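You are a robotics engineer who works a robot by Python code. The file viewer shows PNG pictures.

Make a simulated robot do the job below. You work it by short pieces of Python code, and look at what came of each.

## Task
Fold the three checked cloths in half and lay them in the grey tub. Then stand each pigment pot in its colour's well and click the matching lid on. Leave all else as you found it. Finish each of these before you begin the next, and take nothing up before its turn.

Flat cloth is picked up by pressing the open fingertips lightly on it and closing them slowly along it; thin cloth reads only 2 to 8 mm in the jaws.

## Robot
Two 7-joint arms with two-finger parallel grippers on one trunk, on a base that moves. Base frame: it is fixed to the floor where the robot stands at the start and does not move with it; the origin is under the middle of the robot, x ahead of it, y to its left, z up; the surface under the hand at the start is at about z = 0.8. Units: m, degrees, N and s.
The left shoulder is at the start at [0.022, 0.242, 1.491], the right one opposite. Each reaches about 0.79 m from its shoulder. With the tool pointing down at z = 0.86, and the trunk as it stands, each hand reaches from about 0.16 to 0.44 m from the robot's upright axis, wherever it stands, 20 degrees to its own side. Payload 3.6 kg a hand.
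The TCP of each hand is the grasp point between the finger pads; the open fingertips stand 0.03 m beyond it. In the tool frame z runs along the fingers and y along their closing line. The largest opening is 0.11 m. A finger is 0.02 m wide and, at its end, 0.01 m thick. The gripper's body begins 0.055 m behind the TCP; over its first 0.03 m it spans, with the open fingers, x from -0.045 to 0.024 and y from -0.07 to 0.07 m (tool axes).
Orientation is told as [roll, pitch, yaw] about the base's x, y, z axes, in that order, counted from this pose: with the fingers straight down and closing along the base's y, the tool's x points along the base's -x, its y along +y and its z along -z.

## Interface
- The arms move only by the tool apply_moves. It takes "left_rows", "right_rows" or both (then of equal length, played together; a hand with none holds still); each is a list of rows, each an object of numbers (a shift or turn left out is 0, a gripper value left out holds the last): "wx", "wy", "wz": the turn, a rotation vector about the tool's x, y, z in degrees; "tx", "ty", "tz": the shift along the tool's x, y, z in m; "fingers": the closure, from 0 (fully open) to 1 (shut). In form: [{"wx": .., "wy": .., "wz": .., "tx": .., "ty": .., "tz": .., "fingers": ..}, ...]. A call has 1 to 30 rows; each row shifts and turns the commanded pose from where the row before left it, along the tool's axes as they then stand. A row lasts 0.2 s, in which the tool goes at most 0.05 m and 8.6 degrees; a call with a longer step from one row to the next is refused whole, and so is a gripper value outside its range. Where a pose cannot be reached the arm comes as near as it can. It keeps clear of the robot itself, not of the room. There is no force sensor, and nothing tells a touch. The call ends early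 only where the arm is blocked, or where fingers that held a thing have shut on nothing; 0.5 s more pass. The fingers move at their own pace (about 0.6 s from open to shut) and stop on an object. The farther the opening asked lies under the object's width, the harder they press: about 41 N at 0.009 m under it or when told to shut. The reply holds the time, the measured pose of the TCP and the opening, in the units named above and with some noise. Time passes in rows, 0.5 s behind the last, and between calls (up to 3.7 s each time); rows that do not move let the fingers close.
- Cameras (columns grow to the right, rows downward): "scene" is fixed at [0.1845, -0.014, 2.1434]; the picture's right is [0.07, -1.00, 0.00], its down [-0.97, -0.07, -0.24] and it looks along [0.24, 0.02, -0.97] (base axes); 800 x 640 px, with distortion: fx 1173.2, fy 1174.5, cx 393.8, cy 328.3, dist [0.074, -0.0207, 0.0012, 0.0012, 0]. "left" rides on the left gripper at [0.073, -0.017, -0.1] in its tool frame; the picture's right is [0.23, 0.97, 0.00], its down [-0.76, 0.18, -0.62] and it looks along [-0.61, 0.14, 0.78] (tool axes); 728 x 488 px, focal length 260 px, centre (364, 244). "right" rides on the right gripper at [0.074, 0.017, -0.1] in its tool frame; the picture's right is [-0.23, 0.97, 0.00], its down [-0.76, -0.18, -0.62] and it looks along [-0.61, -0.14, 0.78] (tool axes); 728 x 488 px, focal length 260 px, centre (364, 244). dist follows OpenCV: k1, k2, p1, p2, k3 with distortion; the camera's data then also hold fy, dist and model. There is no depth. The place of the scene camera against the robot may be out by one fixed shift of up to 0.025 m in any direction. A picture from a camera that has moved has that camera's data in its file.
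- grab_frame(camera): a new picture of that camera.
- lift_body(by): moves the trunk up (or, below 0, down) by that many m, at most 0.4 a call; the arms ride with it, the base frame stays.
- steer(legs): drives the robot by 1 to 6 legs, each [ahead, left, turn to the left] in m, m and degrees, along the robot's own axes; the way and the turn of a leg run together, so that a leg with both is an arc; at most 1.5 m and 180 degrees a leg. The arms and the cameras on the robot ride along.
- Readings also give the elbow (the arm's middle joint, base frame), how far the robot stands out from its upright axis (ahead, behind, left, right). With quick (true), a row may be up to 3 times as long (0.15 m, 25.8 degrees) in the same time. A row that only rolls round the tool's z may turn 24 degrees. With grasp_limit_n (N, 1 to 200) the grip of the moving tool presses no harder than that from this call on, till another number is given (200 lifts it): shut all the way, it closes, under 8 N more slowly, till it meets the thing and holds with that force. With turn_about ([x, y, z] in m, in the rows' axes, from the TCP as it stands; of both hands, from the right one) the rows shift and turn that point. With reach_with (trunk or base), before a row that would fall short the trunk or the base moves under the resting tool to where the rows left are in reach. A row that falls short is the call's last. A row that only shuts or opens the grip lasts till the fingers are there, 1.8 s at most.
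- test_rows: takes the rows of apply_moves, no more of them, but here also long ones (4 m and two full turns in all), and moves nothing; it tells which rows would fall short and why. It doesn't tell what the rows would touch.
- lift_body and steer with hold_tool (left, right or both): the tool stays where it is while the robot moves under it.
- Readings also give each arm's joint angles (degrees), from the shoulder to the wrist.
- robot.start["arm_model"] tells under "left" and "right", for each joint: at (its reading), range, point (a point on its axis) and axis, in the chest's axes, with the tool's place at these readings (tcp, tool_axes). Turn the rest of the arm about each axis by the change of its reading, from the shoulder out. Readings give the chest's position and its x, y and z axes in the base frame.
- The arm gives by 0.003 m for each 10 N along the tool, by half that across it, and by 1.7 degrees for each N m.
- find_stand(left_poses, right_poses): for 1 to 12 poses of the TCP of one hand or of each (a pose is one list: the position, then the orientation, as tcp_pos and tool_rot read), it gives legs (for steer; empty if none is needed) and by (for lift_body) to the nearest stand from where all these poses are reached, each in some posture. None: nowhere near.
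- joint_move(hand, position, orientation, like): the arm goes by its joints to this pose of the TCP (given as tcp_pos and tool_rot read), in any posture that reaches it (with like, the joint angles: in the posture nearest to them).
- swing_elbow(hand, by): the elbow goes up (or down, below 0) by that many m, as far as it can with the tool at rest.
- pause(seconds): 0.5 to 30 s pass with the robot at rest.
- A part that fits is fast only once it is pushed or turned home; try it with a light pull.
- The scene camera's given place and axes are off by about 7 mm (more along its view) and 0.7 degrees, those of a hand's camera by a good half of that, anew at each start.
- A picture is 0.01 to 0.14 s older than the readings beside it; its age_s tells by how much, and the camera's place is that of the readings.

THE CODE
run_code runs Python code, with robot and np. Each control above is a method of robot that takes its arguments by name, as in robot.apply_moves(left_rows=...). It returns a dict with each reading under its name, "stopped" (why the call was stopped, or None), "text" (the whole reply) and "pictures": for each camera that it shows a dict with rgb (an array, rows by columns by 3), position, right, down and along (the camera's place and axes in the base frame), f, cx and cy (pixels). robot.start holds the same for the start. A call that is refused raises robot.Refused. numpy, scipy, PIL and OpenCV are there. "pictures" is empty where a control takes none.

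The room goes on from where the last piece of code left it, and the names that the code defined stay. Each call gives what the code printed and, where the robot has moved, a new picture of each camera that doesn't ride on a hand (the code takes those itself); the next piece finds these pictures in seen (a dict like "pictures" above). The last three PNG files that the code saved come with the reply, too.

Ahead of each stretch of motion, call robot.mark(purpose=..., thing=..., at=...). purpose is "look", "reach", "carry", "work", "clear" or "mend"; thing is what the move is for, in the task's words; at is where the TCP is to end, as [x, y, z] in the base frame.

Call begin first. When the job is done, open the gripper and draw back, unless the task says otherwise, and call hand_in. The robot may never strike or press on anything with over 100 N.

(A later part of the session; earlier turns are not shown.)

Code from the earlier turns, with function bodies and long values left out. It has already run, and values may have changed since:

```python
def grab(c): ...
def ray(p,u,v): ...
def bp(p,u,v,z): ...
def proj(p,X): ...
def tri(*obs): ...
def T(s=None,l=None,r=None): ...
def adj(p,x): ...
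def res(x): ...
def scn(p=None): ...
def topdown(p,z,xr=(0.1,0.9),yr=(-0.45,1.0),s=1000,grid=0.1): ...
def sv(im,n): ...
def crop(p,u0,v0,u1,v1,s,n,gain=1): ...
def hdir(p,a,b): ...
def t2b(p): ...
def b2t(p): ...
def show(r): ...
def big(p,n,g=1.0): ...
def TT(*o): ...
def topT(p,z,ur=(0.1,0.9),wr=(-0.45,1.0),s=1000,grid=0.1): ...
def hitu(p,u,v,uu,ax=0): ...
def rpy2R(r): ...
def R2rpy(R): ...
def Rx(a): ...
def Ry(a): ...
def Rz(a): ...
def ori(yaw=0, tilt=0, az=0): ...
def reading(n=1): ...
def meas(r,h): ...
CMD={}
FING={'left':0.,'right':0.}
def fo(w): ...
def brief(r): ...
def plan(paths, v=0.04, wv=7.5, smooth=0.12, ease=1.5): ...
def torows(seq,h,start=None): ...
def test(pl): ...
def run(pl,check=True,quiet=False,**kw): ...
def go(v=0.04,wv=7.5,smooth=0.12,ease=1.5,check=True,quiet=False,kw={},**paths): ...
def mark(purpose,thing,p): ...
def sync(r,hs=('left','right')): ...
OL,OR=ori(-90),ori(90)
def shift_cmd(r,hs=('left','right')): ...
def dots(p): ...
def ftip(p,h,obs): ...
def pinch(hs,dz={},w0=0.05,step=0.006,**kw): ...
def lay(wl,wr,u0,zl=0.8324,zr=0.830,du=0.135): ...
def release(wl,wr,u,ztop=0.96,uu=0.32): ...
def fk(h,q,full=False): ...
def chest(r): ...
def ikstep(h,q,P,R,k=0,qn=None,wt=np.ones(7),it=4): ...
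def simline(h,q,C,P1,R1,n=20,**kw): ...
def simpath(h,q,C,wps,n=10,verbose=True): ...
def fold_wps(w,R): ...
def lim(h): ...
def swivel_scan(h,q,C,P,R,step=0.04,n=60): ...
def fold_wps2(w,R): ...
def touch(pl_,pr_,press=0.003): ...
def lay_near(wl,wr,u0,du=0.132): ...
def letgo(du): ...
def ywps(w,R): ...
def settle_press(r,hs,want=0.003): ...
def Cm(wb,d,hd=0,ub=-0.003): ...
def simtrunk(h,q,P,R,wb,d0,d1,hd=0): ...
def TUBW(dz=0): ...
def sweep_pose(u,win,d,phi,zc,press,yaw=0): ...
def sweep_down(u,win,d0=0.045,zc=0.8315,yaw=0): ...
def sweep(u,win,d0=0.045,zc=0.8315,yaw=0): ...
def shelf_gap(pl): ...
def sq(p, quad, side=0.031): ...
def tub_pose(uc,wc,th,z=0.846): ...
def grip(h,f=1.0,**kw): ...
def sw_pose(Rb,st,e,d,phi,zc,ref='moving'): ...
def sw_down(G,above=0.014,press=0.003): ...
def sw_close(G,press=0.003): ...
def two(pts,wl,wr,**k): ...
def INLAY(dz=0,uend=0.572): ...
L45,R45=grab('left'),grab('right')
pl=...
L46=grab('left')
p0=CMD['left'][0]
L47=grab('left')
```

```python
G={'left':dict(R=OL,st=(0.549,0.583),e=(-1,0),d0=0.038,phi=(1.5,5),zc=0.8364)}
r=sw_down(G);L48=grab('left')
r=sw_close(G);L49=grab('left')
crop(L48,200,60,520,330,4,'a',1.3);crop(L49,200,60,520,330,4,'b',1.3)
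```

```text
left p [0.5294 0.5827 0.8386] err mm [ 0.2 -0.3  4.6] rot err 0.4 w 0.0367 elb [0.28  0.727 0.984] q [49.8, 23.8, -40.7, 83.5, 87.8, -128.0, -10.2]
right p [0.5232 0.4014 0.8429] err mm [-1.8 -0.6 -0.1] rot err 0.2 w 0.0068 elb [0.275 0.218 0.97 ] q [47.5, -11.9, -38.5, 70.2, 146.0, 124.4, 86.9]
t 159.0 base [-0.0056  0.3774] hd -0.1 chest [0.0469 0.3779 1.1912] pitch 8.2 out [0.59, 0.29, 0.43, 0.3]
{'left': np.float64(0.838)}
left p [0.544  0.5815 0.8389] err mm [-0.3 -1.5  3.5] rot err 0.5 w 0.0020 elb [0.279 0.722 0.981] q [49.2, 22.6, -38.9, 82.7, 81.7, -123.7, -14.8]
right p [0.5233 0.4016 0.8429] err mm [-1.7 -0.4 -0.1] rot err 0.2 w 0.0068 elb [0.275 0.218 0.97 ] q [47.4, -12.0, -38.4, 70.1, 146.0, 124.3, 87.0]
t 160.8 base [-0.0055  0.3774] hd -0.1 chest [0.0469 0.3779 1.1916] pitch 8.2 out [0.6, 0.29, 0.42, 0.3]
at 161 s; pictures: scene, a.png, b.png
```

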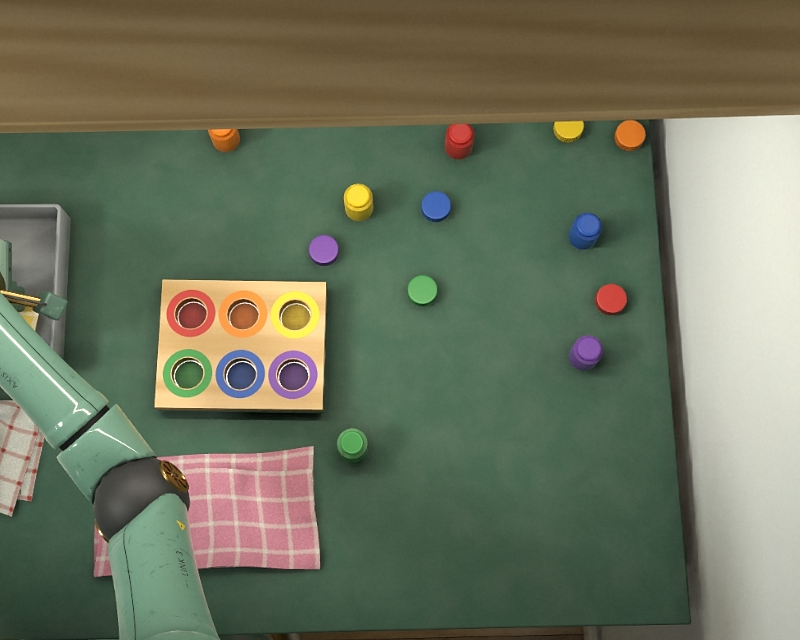

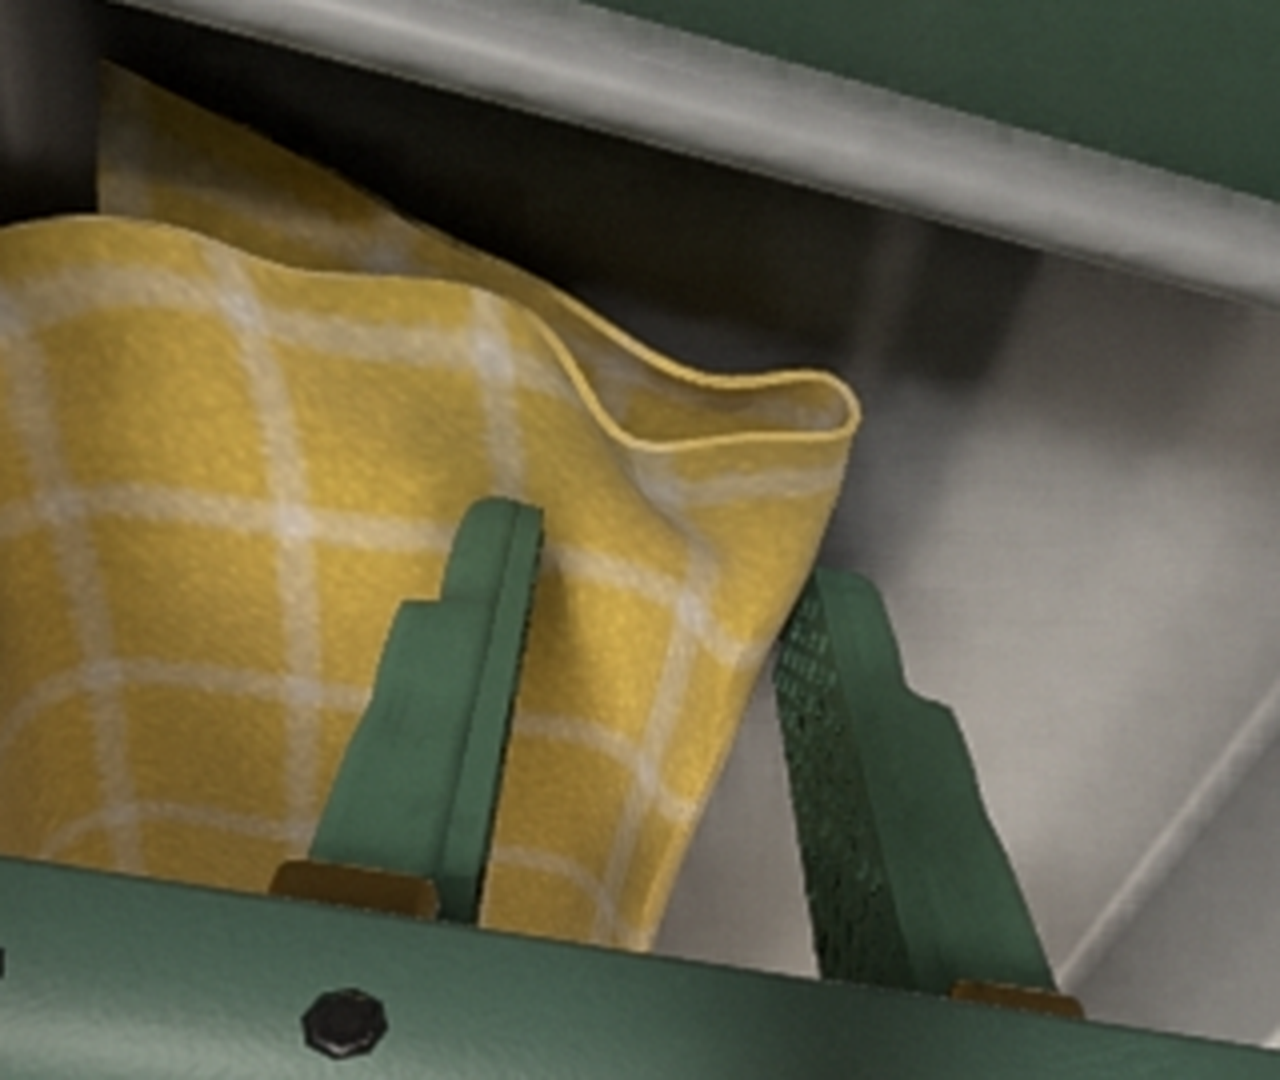

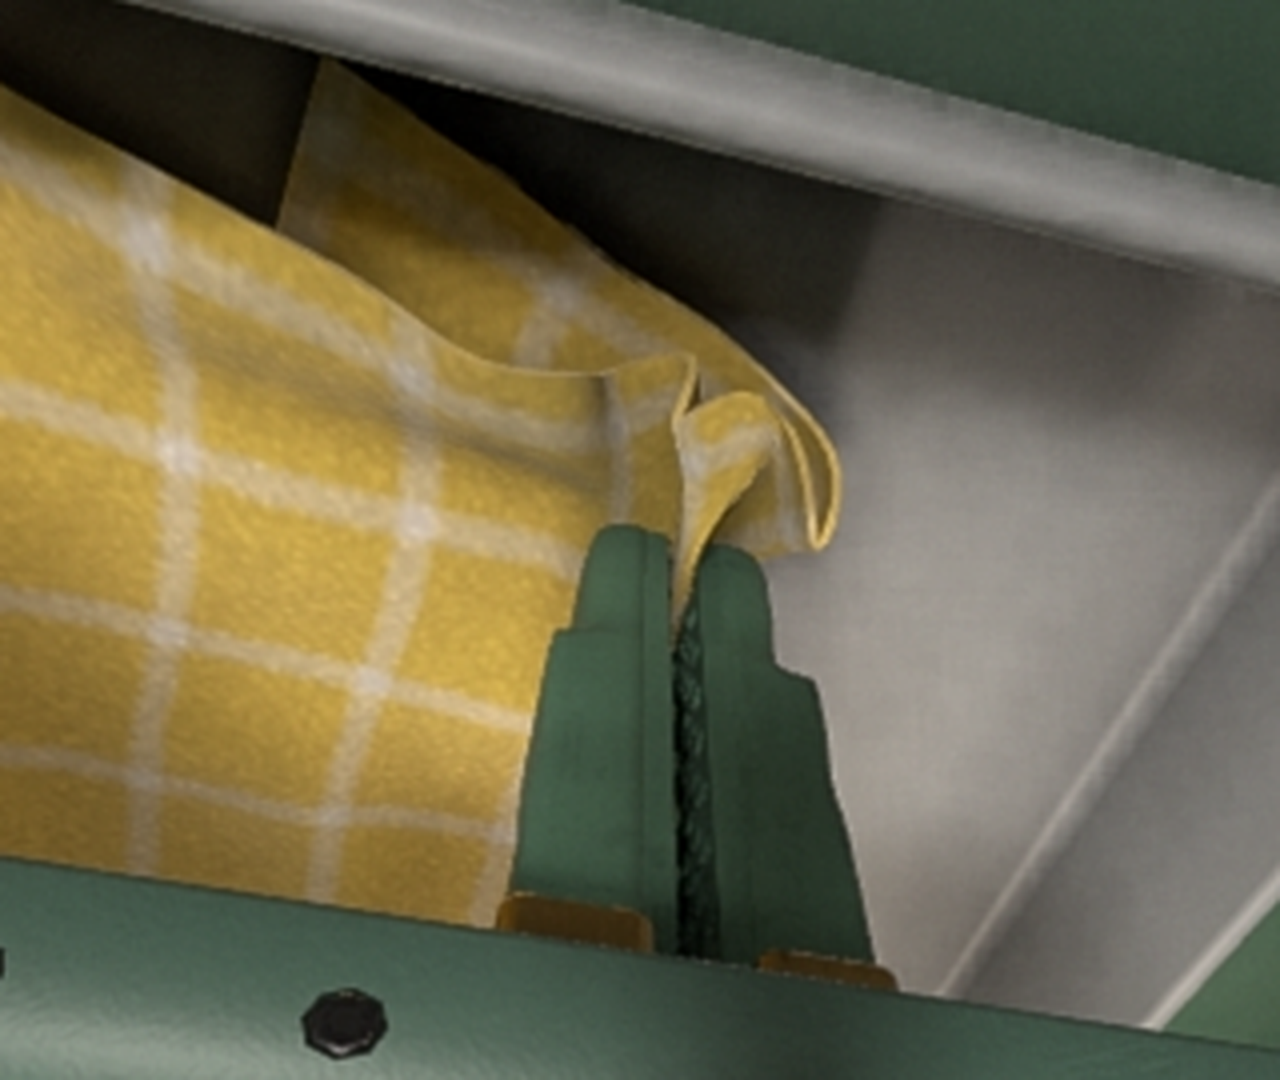

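```python
import inspect
print(INLAY(0,0.572))
for h in CMD: print(h, b2t(CMD[h][0]), FING[h])
S=grab('scene');L=grab('left');Rr=grab('right')
sv(S['rgb'],'s.png'); big(L,'l.png'); big(Rr,'r.png')
```

```text
[(0.44, 0.95, 16), (0.49, 0.915, 20), (0.535, 0.87, 23), (0.5599999999999999, 0.85, 25), (0.572, 0.843, 25)]
left [0.5996 0.526  0.8354] 1.0
right [0.5623 0.3479 0.843 ] 1.0
at 161 s; pictures: s.png.png, l.png.png, r.png.png
```

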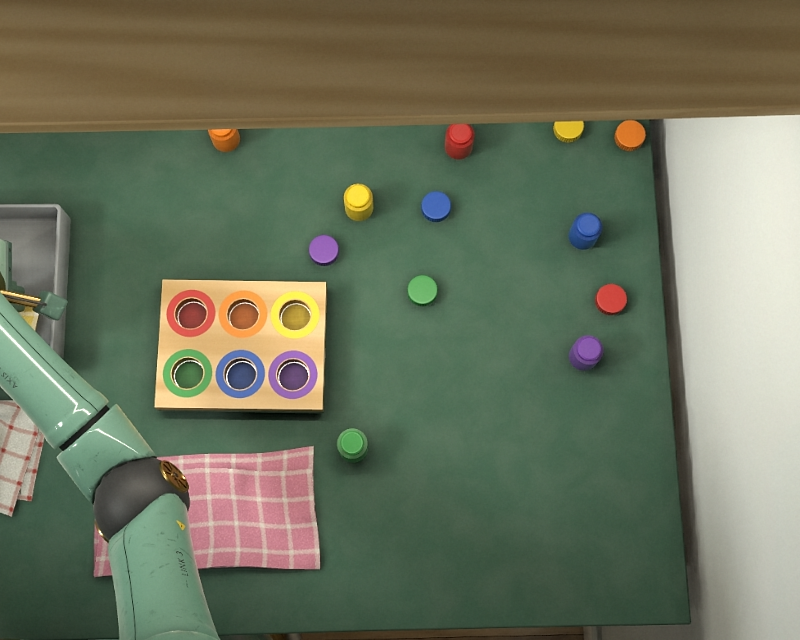

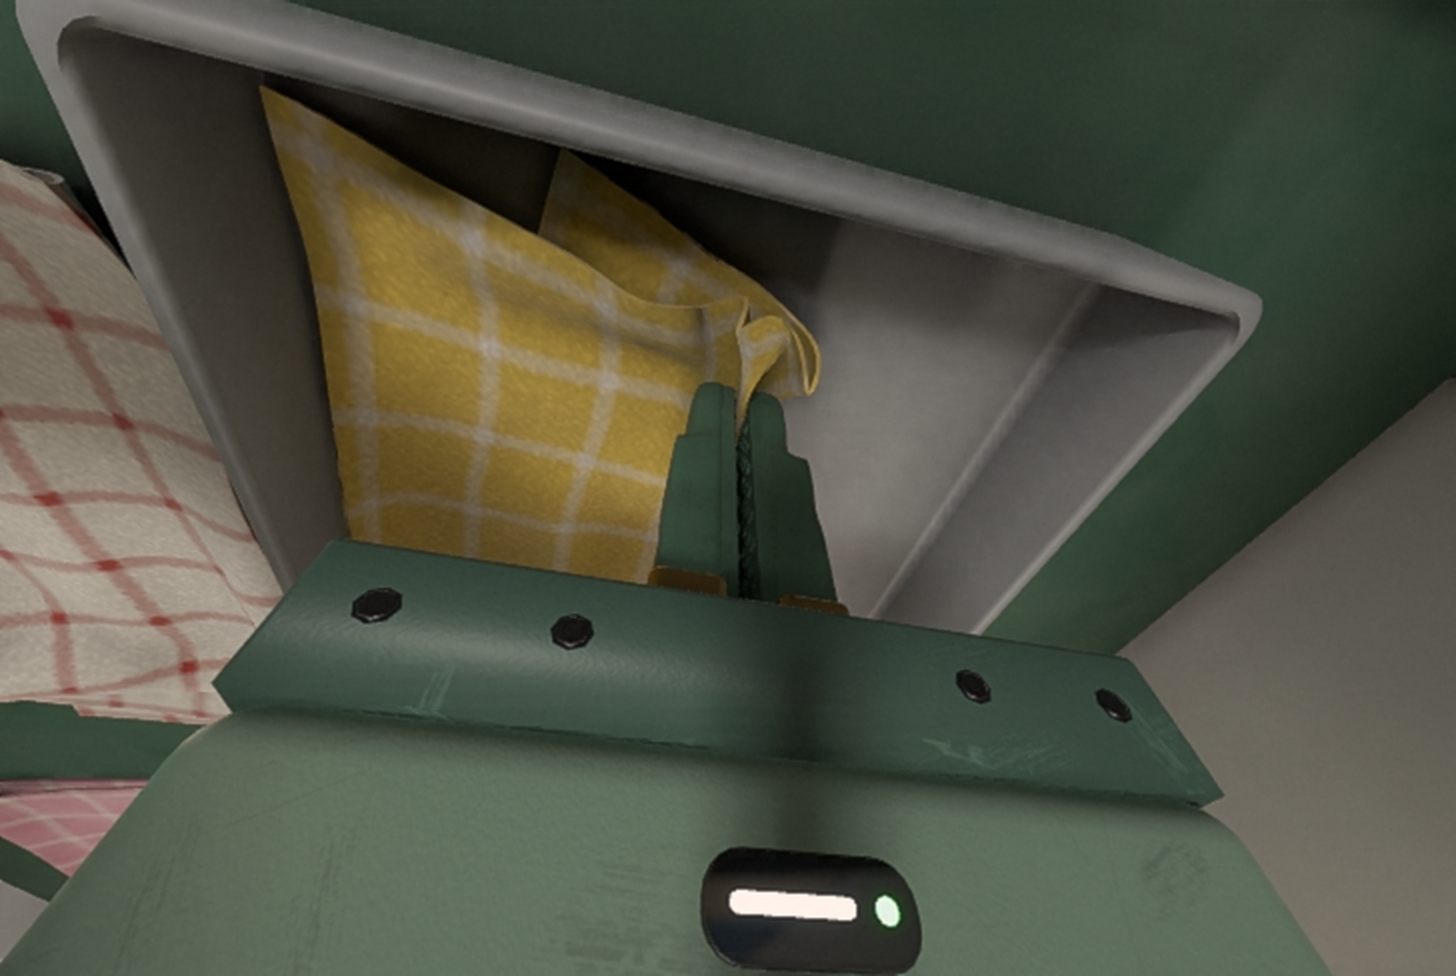

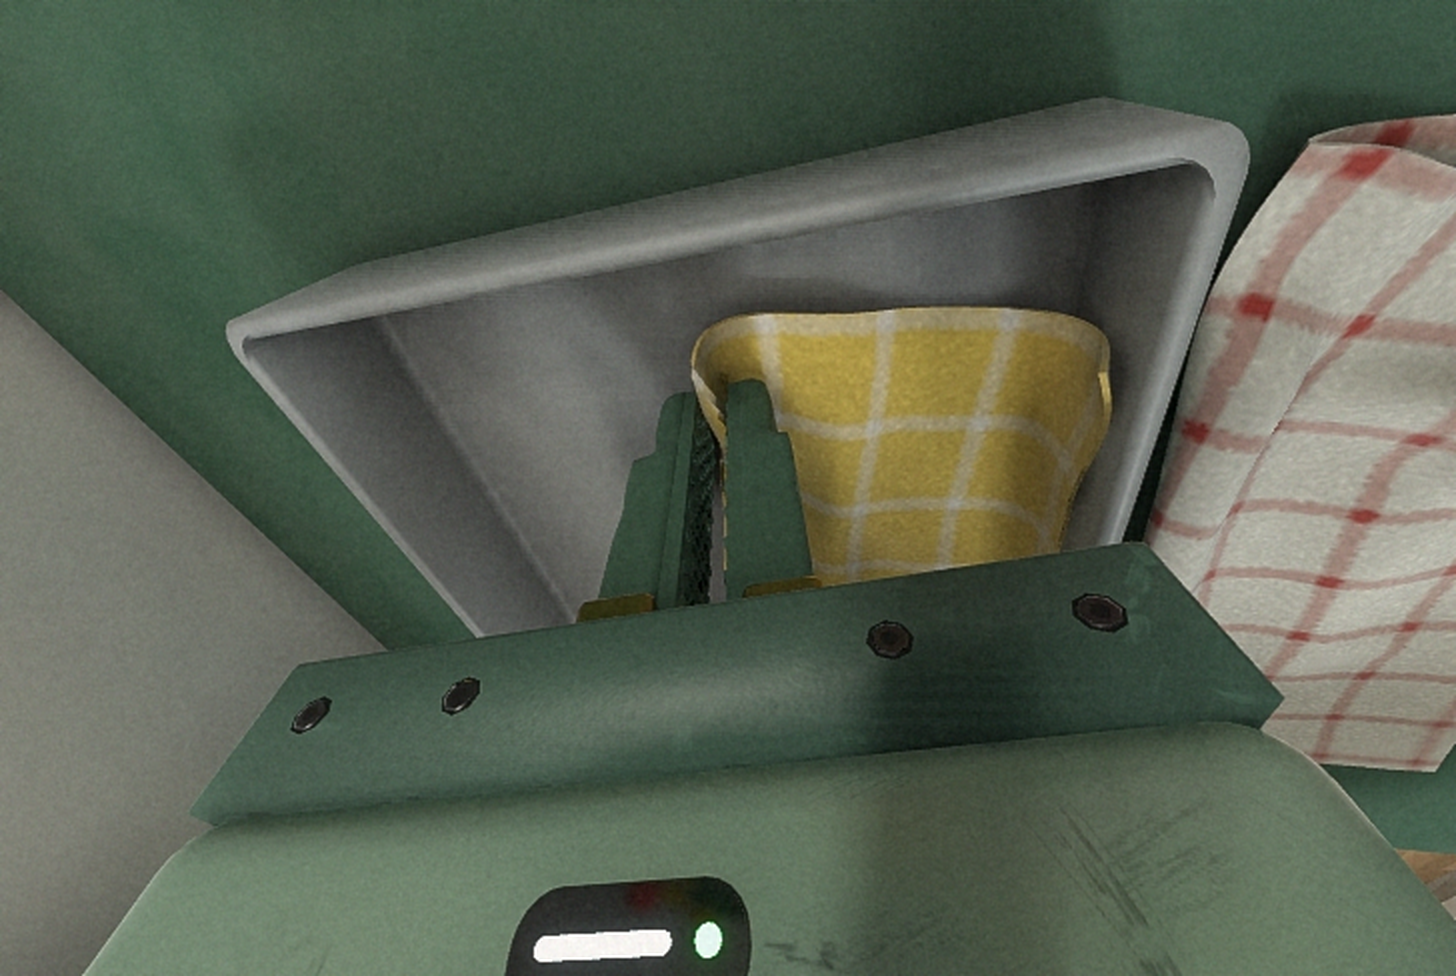

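```python
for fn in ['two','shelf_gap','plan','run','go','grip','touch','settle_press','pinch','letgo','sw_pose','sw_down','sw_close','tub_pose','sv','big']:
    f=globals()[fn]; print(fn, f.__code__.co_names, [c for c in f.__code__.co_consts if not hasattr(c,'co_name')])
for h in CMD: print(h, CMD[h][0], np.round(CMD[h][1],3).tolist(), FING[h])
import dis
dis.dis(sw_pose)
```

```text
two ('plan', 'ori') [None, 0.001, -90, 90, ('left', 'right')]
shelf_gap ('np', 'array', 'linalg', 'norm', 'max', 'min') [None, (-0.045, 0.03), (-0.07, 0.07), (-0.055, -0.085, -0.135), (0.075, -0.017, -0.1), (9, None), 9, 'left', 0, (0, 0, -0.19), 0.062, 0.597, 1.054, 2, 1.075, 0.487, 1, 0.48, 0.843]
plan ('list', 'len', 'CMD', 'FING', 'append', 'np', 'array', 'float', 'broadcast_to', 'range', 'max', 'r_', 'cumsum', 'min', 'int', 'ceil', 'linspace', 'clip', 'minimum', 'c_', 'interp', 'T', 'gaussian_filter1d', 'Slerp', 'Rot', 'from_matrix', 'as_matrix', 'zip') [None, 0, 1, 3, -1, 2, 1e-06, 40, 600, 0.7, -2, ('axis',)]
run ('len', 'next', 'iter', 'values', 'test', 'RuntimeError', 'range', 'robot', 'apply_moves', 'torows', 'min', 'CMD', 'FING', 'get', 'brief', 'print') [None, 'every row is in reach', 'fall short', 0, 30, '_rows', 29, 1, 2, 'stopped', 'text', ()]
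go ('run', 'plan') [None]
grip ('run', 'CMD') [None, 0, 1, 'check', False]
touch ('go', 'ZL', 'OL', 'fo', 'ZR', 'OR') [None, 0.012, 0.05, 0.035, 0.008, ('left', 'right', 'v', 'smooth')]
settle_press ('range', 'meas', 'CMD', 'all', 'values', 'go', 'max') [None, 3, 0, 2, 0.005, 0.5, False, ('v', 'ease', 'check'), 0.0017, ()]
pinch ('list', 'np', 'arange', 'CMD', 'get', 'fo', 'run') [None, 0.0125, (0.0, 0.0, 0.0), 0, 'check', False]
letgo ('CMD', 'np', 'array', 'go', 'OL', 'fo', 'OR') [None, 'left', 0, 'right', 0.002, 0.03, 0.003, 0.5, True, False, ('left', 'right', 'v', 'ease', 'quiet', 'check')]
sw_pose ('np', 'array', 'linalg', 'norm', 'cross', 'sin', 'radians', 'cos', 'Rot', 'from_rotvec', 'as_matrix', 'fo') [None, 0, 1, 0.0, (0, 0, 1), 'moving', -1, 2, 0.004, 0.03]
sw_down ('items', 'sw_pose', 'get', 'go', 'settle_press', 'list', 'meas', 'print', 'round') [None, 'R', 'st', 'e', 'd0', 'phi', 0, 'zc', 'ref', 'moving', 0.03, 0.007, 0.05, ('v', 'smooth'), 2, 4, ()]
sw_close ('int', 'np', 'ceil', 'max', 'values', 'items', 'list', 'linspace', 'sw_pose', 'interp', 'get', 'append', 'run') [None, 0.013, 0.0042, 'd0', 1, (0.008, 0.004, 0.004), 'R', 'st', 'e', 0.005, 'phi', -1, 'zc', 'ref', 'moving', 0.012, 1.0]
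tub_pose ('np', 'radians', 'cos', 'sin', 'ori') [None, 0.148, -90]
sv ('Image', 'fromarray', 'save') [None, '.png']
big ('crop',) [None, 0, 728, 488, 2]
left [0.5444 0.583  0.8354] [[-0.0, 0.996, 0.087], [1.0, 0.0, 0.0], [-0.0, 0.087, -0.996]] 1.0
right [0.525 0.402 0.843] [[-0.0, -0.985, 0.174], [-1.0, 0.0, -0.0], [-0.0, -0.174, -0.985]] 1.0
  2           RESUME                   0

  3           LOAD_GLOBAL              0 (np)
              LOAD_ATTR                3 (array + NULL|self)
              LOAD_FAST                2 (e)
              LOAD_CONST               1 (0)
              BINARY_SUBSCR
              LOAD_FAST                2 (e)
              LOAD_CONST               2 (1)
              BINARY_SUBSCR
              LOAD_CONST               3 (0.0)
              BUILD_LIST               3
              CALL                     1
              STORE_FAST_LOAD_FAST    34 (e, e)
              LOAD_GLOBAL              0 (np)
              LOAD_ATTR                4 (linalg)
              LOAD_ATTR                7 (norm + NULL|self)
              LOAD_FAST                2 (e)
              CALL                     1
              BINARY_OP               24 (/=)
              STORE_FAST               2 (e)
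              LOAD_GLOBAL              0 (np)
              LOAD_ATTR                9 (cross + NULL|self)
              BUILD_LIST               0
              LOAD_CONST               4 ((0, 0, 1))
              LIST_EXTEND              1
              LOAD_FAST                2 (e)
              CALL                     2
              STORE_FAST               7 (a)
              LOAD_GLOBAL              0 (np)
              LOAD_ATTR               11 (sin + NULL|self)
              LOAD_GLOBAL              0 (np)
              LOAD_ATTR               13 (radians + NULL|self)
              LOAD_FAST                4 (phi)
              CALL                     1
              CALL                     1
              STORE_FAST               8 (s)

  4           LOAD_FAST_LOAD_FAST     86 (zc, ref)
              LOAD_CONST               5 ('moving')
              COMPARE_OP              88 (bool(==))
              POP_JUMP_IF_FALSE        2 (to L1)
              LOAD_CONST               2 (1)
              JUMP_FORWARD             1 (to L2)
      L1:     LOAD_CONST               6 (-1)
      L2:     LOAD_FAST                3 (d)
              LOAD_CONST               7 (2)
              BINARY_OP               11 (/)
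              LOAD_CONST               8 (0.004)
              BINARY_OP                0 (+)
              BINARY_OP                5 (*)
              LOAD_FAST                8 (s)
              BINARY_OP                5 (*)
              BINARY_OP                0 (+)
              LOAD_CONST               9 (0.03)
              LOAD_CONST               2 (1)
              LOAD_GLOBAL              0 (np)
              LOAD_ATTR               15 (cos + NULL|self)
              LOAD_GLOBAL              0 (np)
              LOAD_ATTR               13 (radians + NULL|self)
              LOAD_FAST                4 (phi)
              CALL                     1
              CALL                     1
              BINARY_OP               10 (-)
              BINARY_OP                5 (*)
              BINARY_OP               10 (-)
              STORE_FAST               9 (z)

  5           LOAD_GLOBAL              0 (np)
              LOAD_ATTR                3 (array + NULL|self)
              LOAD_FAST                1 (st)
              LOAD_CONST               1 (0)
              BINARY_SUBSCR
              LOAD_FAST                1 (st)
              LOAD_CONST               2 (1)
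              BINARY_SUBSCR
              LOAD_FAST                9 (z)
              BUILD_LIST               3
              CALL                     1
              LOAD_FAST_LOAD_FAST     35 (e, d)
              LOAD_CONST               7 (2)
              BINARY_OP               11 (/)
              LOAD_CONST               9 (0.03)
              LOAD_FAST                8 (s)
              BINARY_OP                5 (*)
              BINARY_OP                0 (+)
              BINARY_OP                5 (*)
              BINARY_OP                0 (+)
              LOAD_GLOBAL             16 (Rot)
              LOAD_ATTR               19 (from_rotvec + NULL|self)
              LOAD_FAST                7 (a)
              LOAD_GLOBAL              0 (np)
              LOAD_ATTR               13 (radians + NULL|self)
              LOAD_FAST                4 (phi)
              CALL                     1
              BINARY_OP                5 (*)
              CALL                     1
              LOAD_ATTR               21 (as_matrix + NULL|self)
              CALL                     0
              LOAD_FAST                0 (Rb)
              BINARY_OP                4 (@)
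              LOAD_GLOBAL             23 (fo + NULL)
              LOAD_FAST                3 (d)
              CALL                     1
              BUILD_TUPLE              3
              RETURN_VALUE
at 161 s; pictures: none, as the robot has not moved
```

```python
wl,wr=0.583,0.401
pl=two([(0.525,0.875,12),(0.485,0.95,18),(0.44,0.985,15),(0.40,0.98,15)],wl,wr,v=0.024)
print(shelf_gap(pl))
mark('mend','yellow checked cloth',(0.40,wl,0.98))
r=run(pl)
L=grab('left');Rr=grab('right')
big(L,'l',1.2); big(Rr,'r')
```

```text
((np.float64(0.01794692444360954), array([0.5203, 0.583 , 1.0315])), np.float64(0.048911792032924575))
left p [0.4004 0.5824 0.9813] err mm [ 0.4 -0.6  0.3] rot err 0.2 w 0.0020 elb [0.254 0.832 1.054] q [57.4, 47.0, -49.0, 134.5, 115.3, -140.9, 33.8]
right p [0.3989 0.4008 0.9785] err mm [-1.1 -0.2 -0.5] rot err 0.2 w 0.0068 elb [0.34  0.14  1.037] q [67.0, 4.1, -66.4, 111.1, 153.0, 164.5, 101.0]
t 163.6 base [-0.0055  0.3774] hd -0.1 chest [0.0476 0.378  1.1917] pitch 8.3 out [0.44, 0.29, 0.53, 0.31]
at 164 s; pictures: scene, l.png, r.png
```

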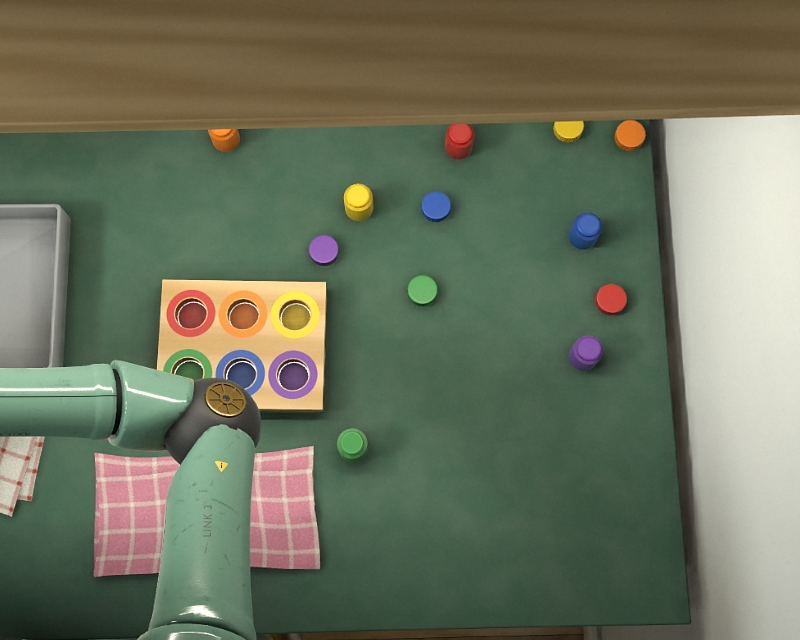

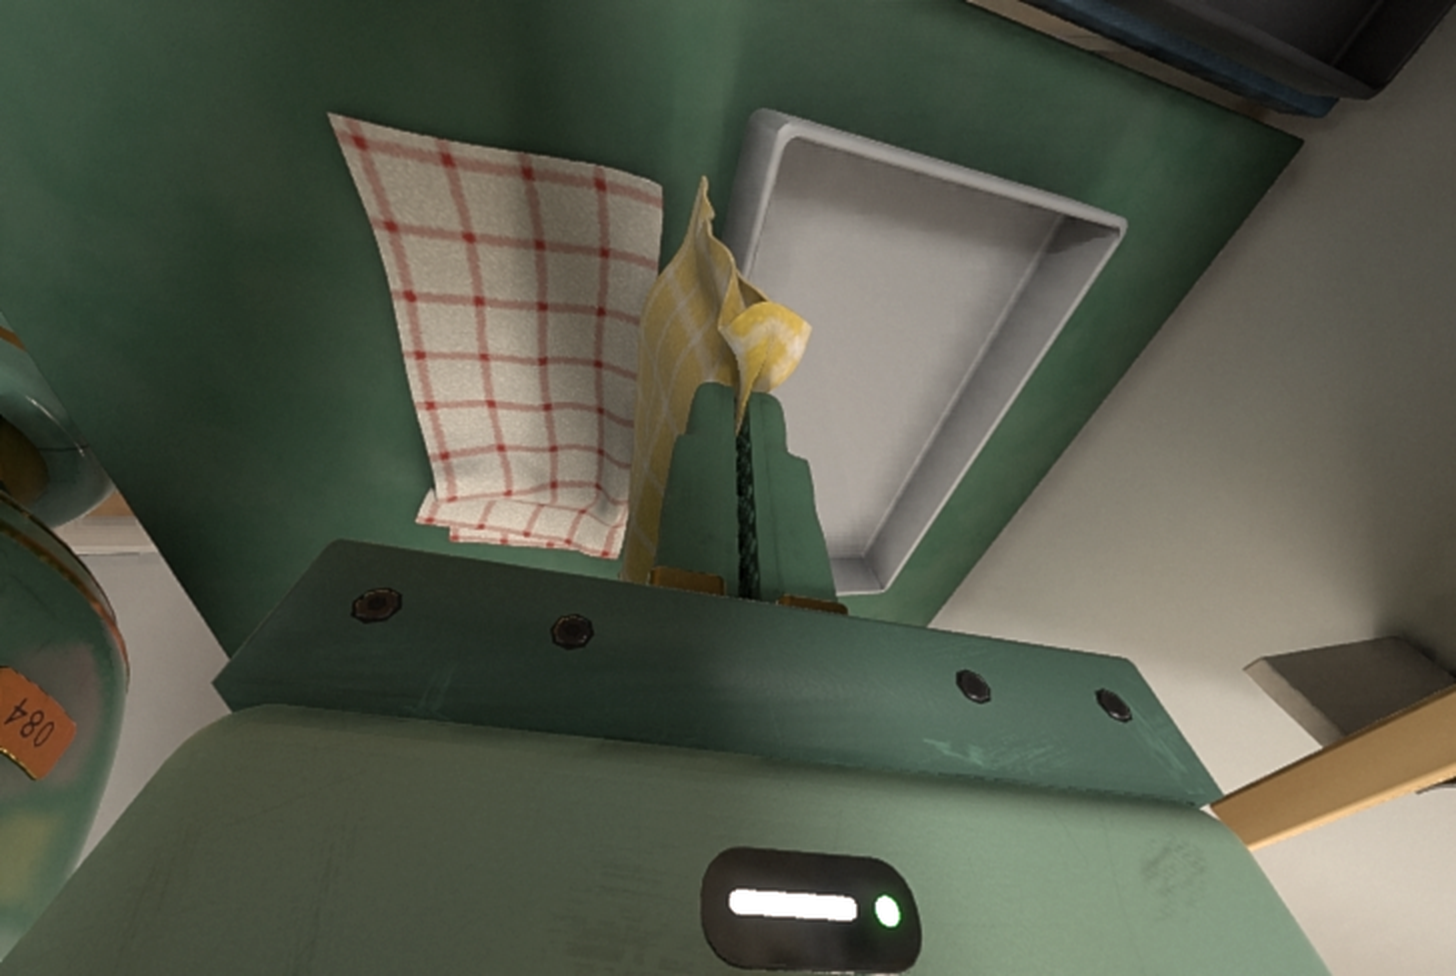

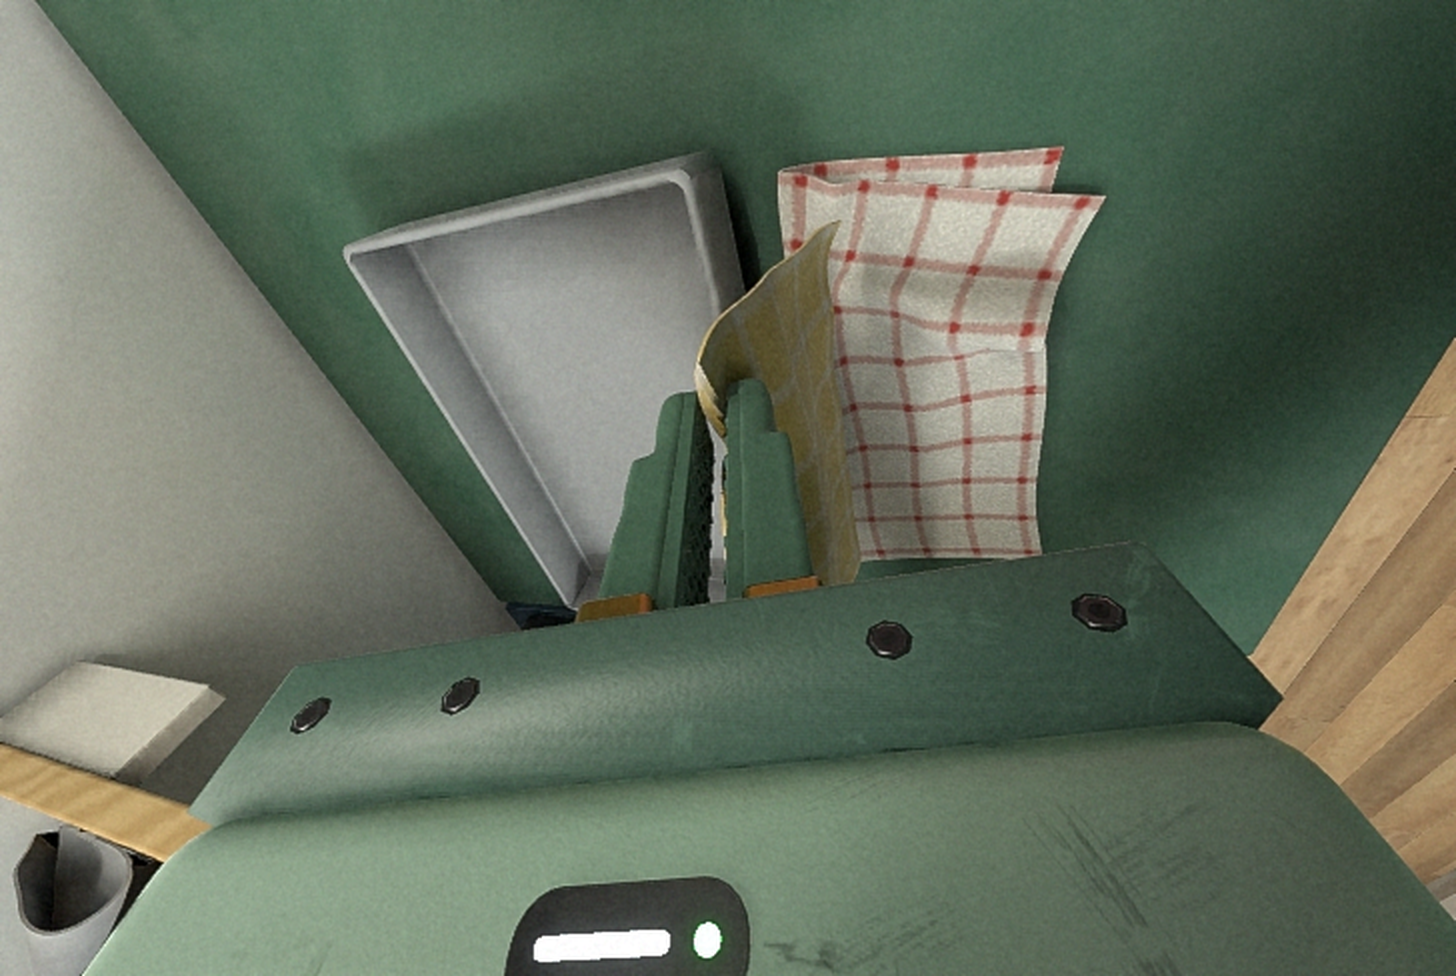

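```python
crop(L,290,70,430,230,6,'l',1.4); crop(Rr,330,90,470,250,6,'r',1.3)
```

```text
at 164 s; pictures: l.png, r.png
```

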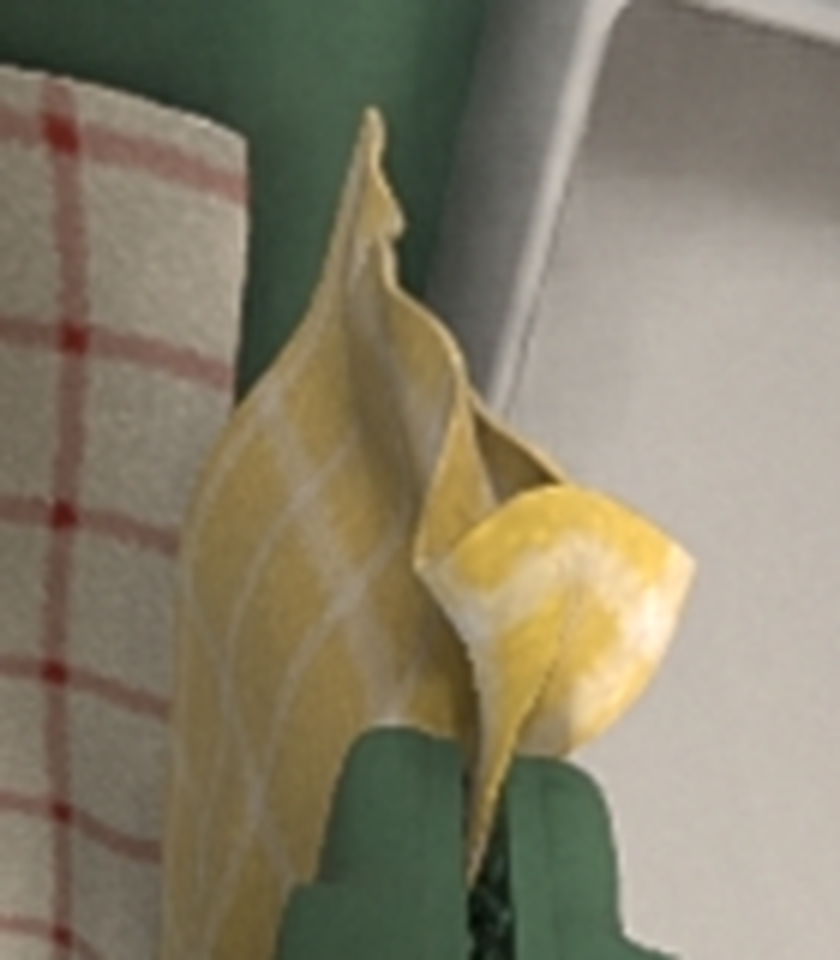

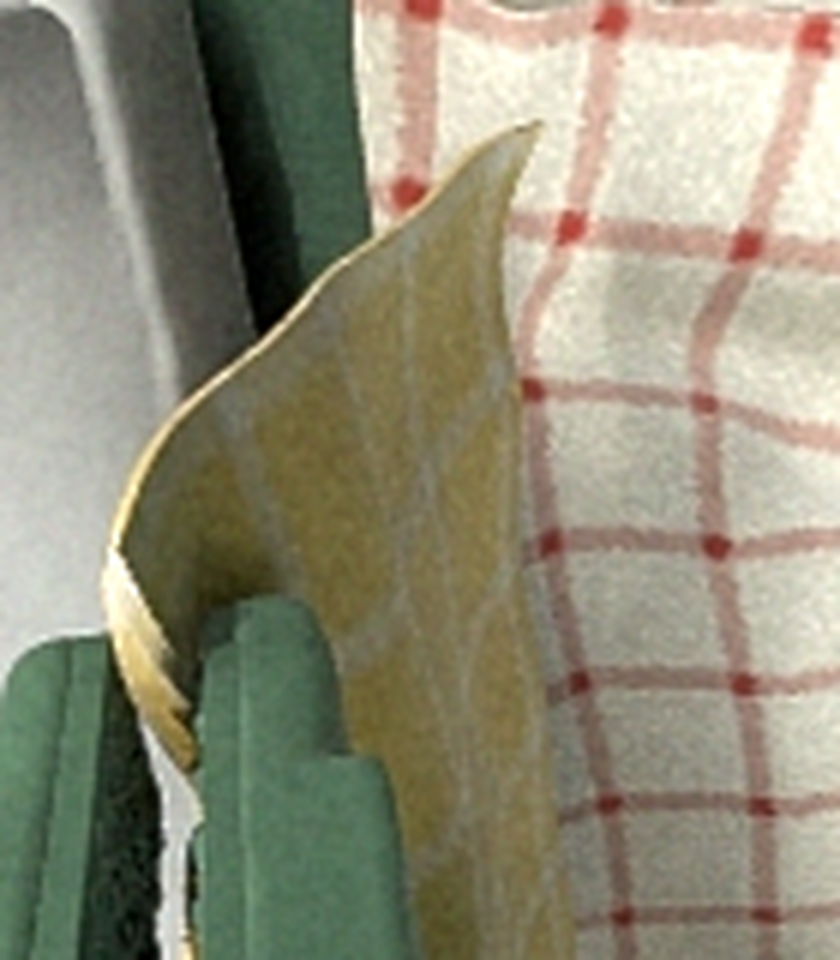

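```python
pl=two(INLAY(0,0.572),wl,wr,v=0.02)
print(shelf_gap(pl))
mark('carry','yellow checked cloth',(0.572,wl,0.843))
r=run(pl)
L=grab('left');Rr=grab('right')
big(L,'l',1.2); big(Rr,'r')
```

```text
((np.float64(0.04987721877581691), array([0.4917, 0.583 , 1.0162])), np.float64(0.02191771416189209))
left p [0.5716 0.5824 0.8444] err mm [-0.4 -0.6  0.4] rot err 0.2 w 0.0020 elb [0.252 0.738 0.966] q [43.2, 25.7, -38.6, 92.1, 58.0, -101.8, -22.9]
right p [0.571  0.4005 0.8416] err mm [-1.  -0.5 -0.4] rot err 0.2 w 0.0068 elb [0.273 0.215 0.968] q [46.9, -11.4, -39.4, 68.2, 147.6, 103.8, 97.8]
t 167.3 base [-0.0056  0.3774] hd -0.1 chest [0.0473 0.3781 1.192 ] pitch 8.2 out [0.6, 0.29, 0.44, 0.3]
at 167 s; pictures: scene, l.png, r.png
```

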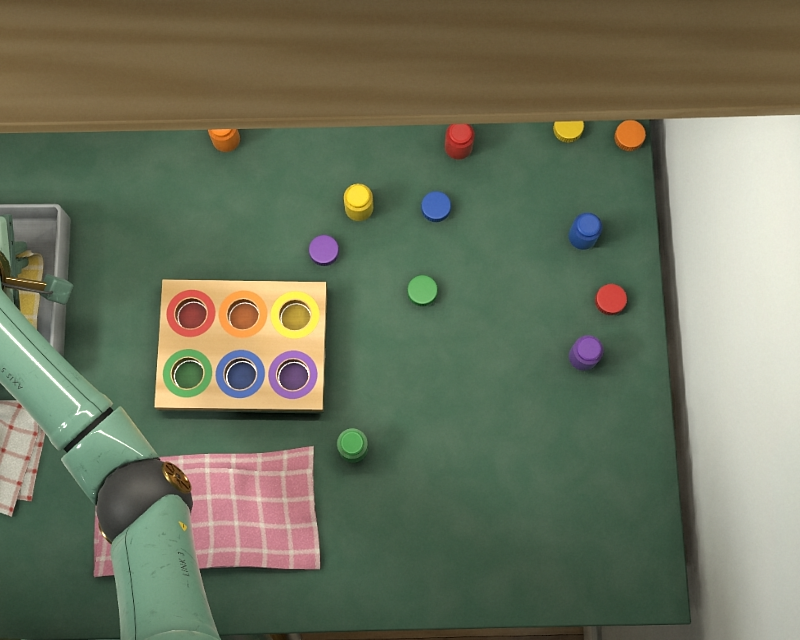

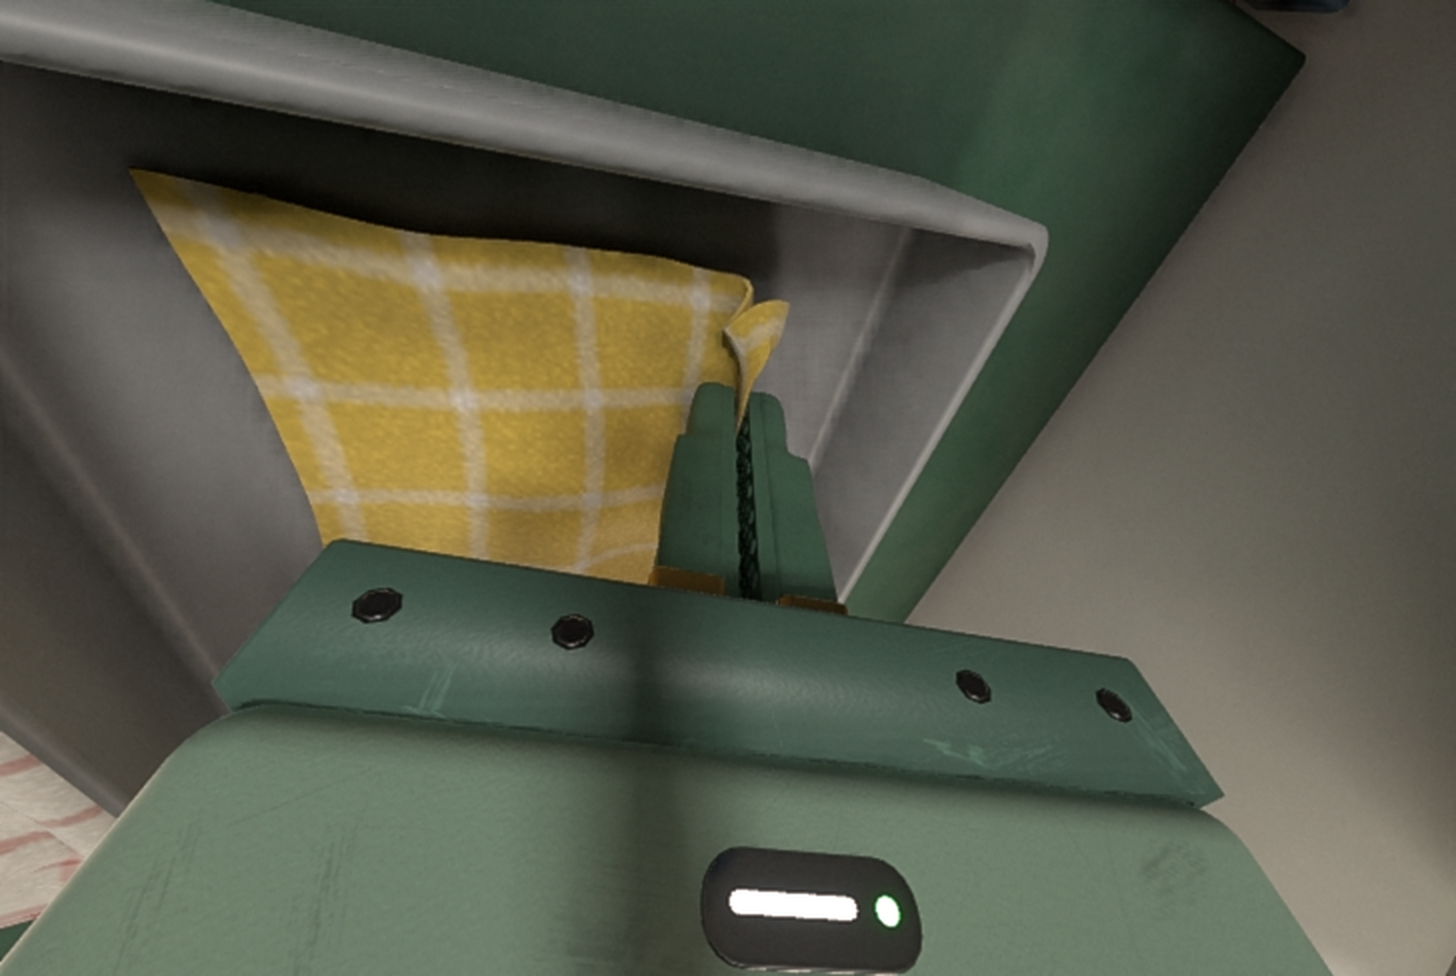

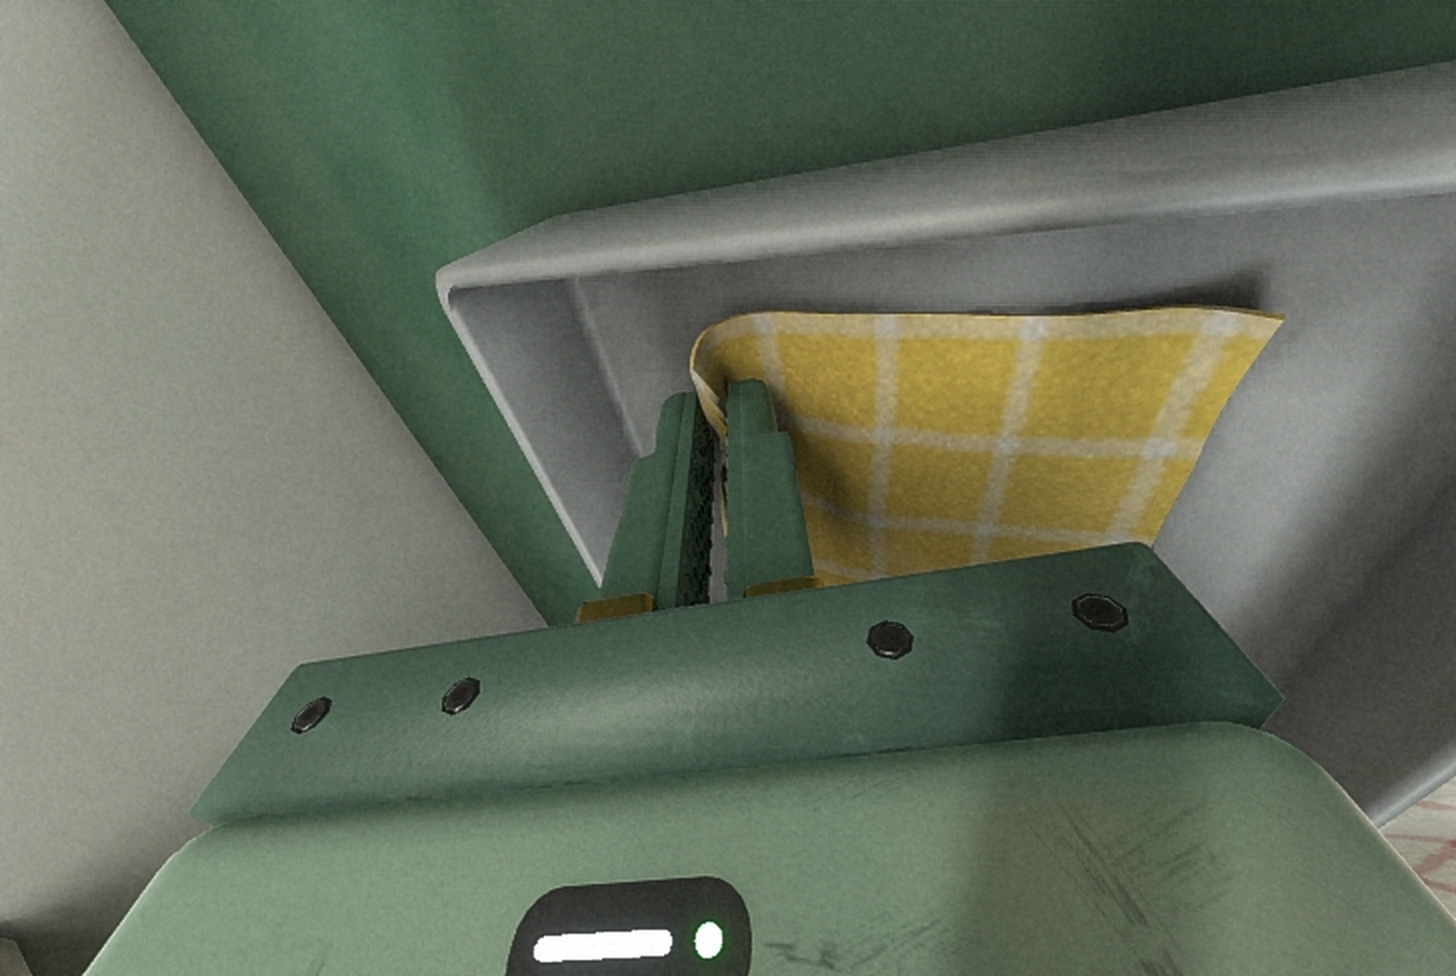

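```python
mark('clear','yellow checked cloth',(0.44,wl,0.93))
f3=fo(0.03)
def both(pts,wl,wr,**k):
    return plan({'left':[((u,wl,z+0.001),ori(-90,t),f) for u,z,t,f in pts],'right':[((u,wr,z),ori(90,t),f) for u,z,t,f in pts]},**k)
r=run(both([(0.578,0.843,25,f3),(0.582,0.846,25,f3)],wl,wr,v=0.003,ease=0.5),check=False,quiet=True)
pl=both([(0.578,0.875,25,f3),(0.53,0.905,25,f3),(0.45,0.92,20,f3),(0.41,0.915,16,f3)],wl,wr,v=0.035)
print(shelf_gap(pl))
r=run(pl)
L=grab('left');Rr=grab('right');L40,R40=L,Rr
big(L,'l',1.2); big(Rr,'r')
```

```text
((np.float64(0.0343248576712501), array([0.5715, 0.538 , 1.031 ])), np.float64(0.03566842852359352))
left p [0.41   0.5825 0.9165] err mm [-0.  -0.5  0.5] rot err 0.1 w 0.0303 elb [0.215 0.807 0.986] q [39.1, 40.5, -40.6, 130.4, 95.7, -139.0, 20.5]
right p [0.4086 0.401  0.9154] err mm [-1.4 -0.   0.4] rot err 0.3 w 0.0299 elb [0.291 0.149 0.971] q [51.7, 2.3, -62.0, 107.5, 139.6, 157.5, 93.4]
t 171.3 base [-0.0055  0.3774] hd -0.1 chest [0.0476 0.3778 1.1915] pitch 8.3 out [0.45, 0.29, 0.5, 0.31]
at 171 s; pictures: scene, l.png, r.png
```

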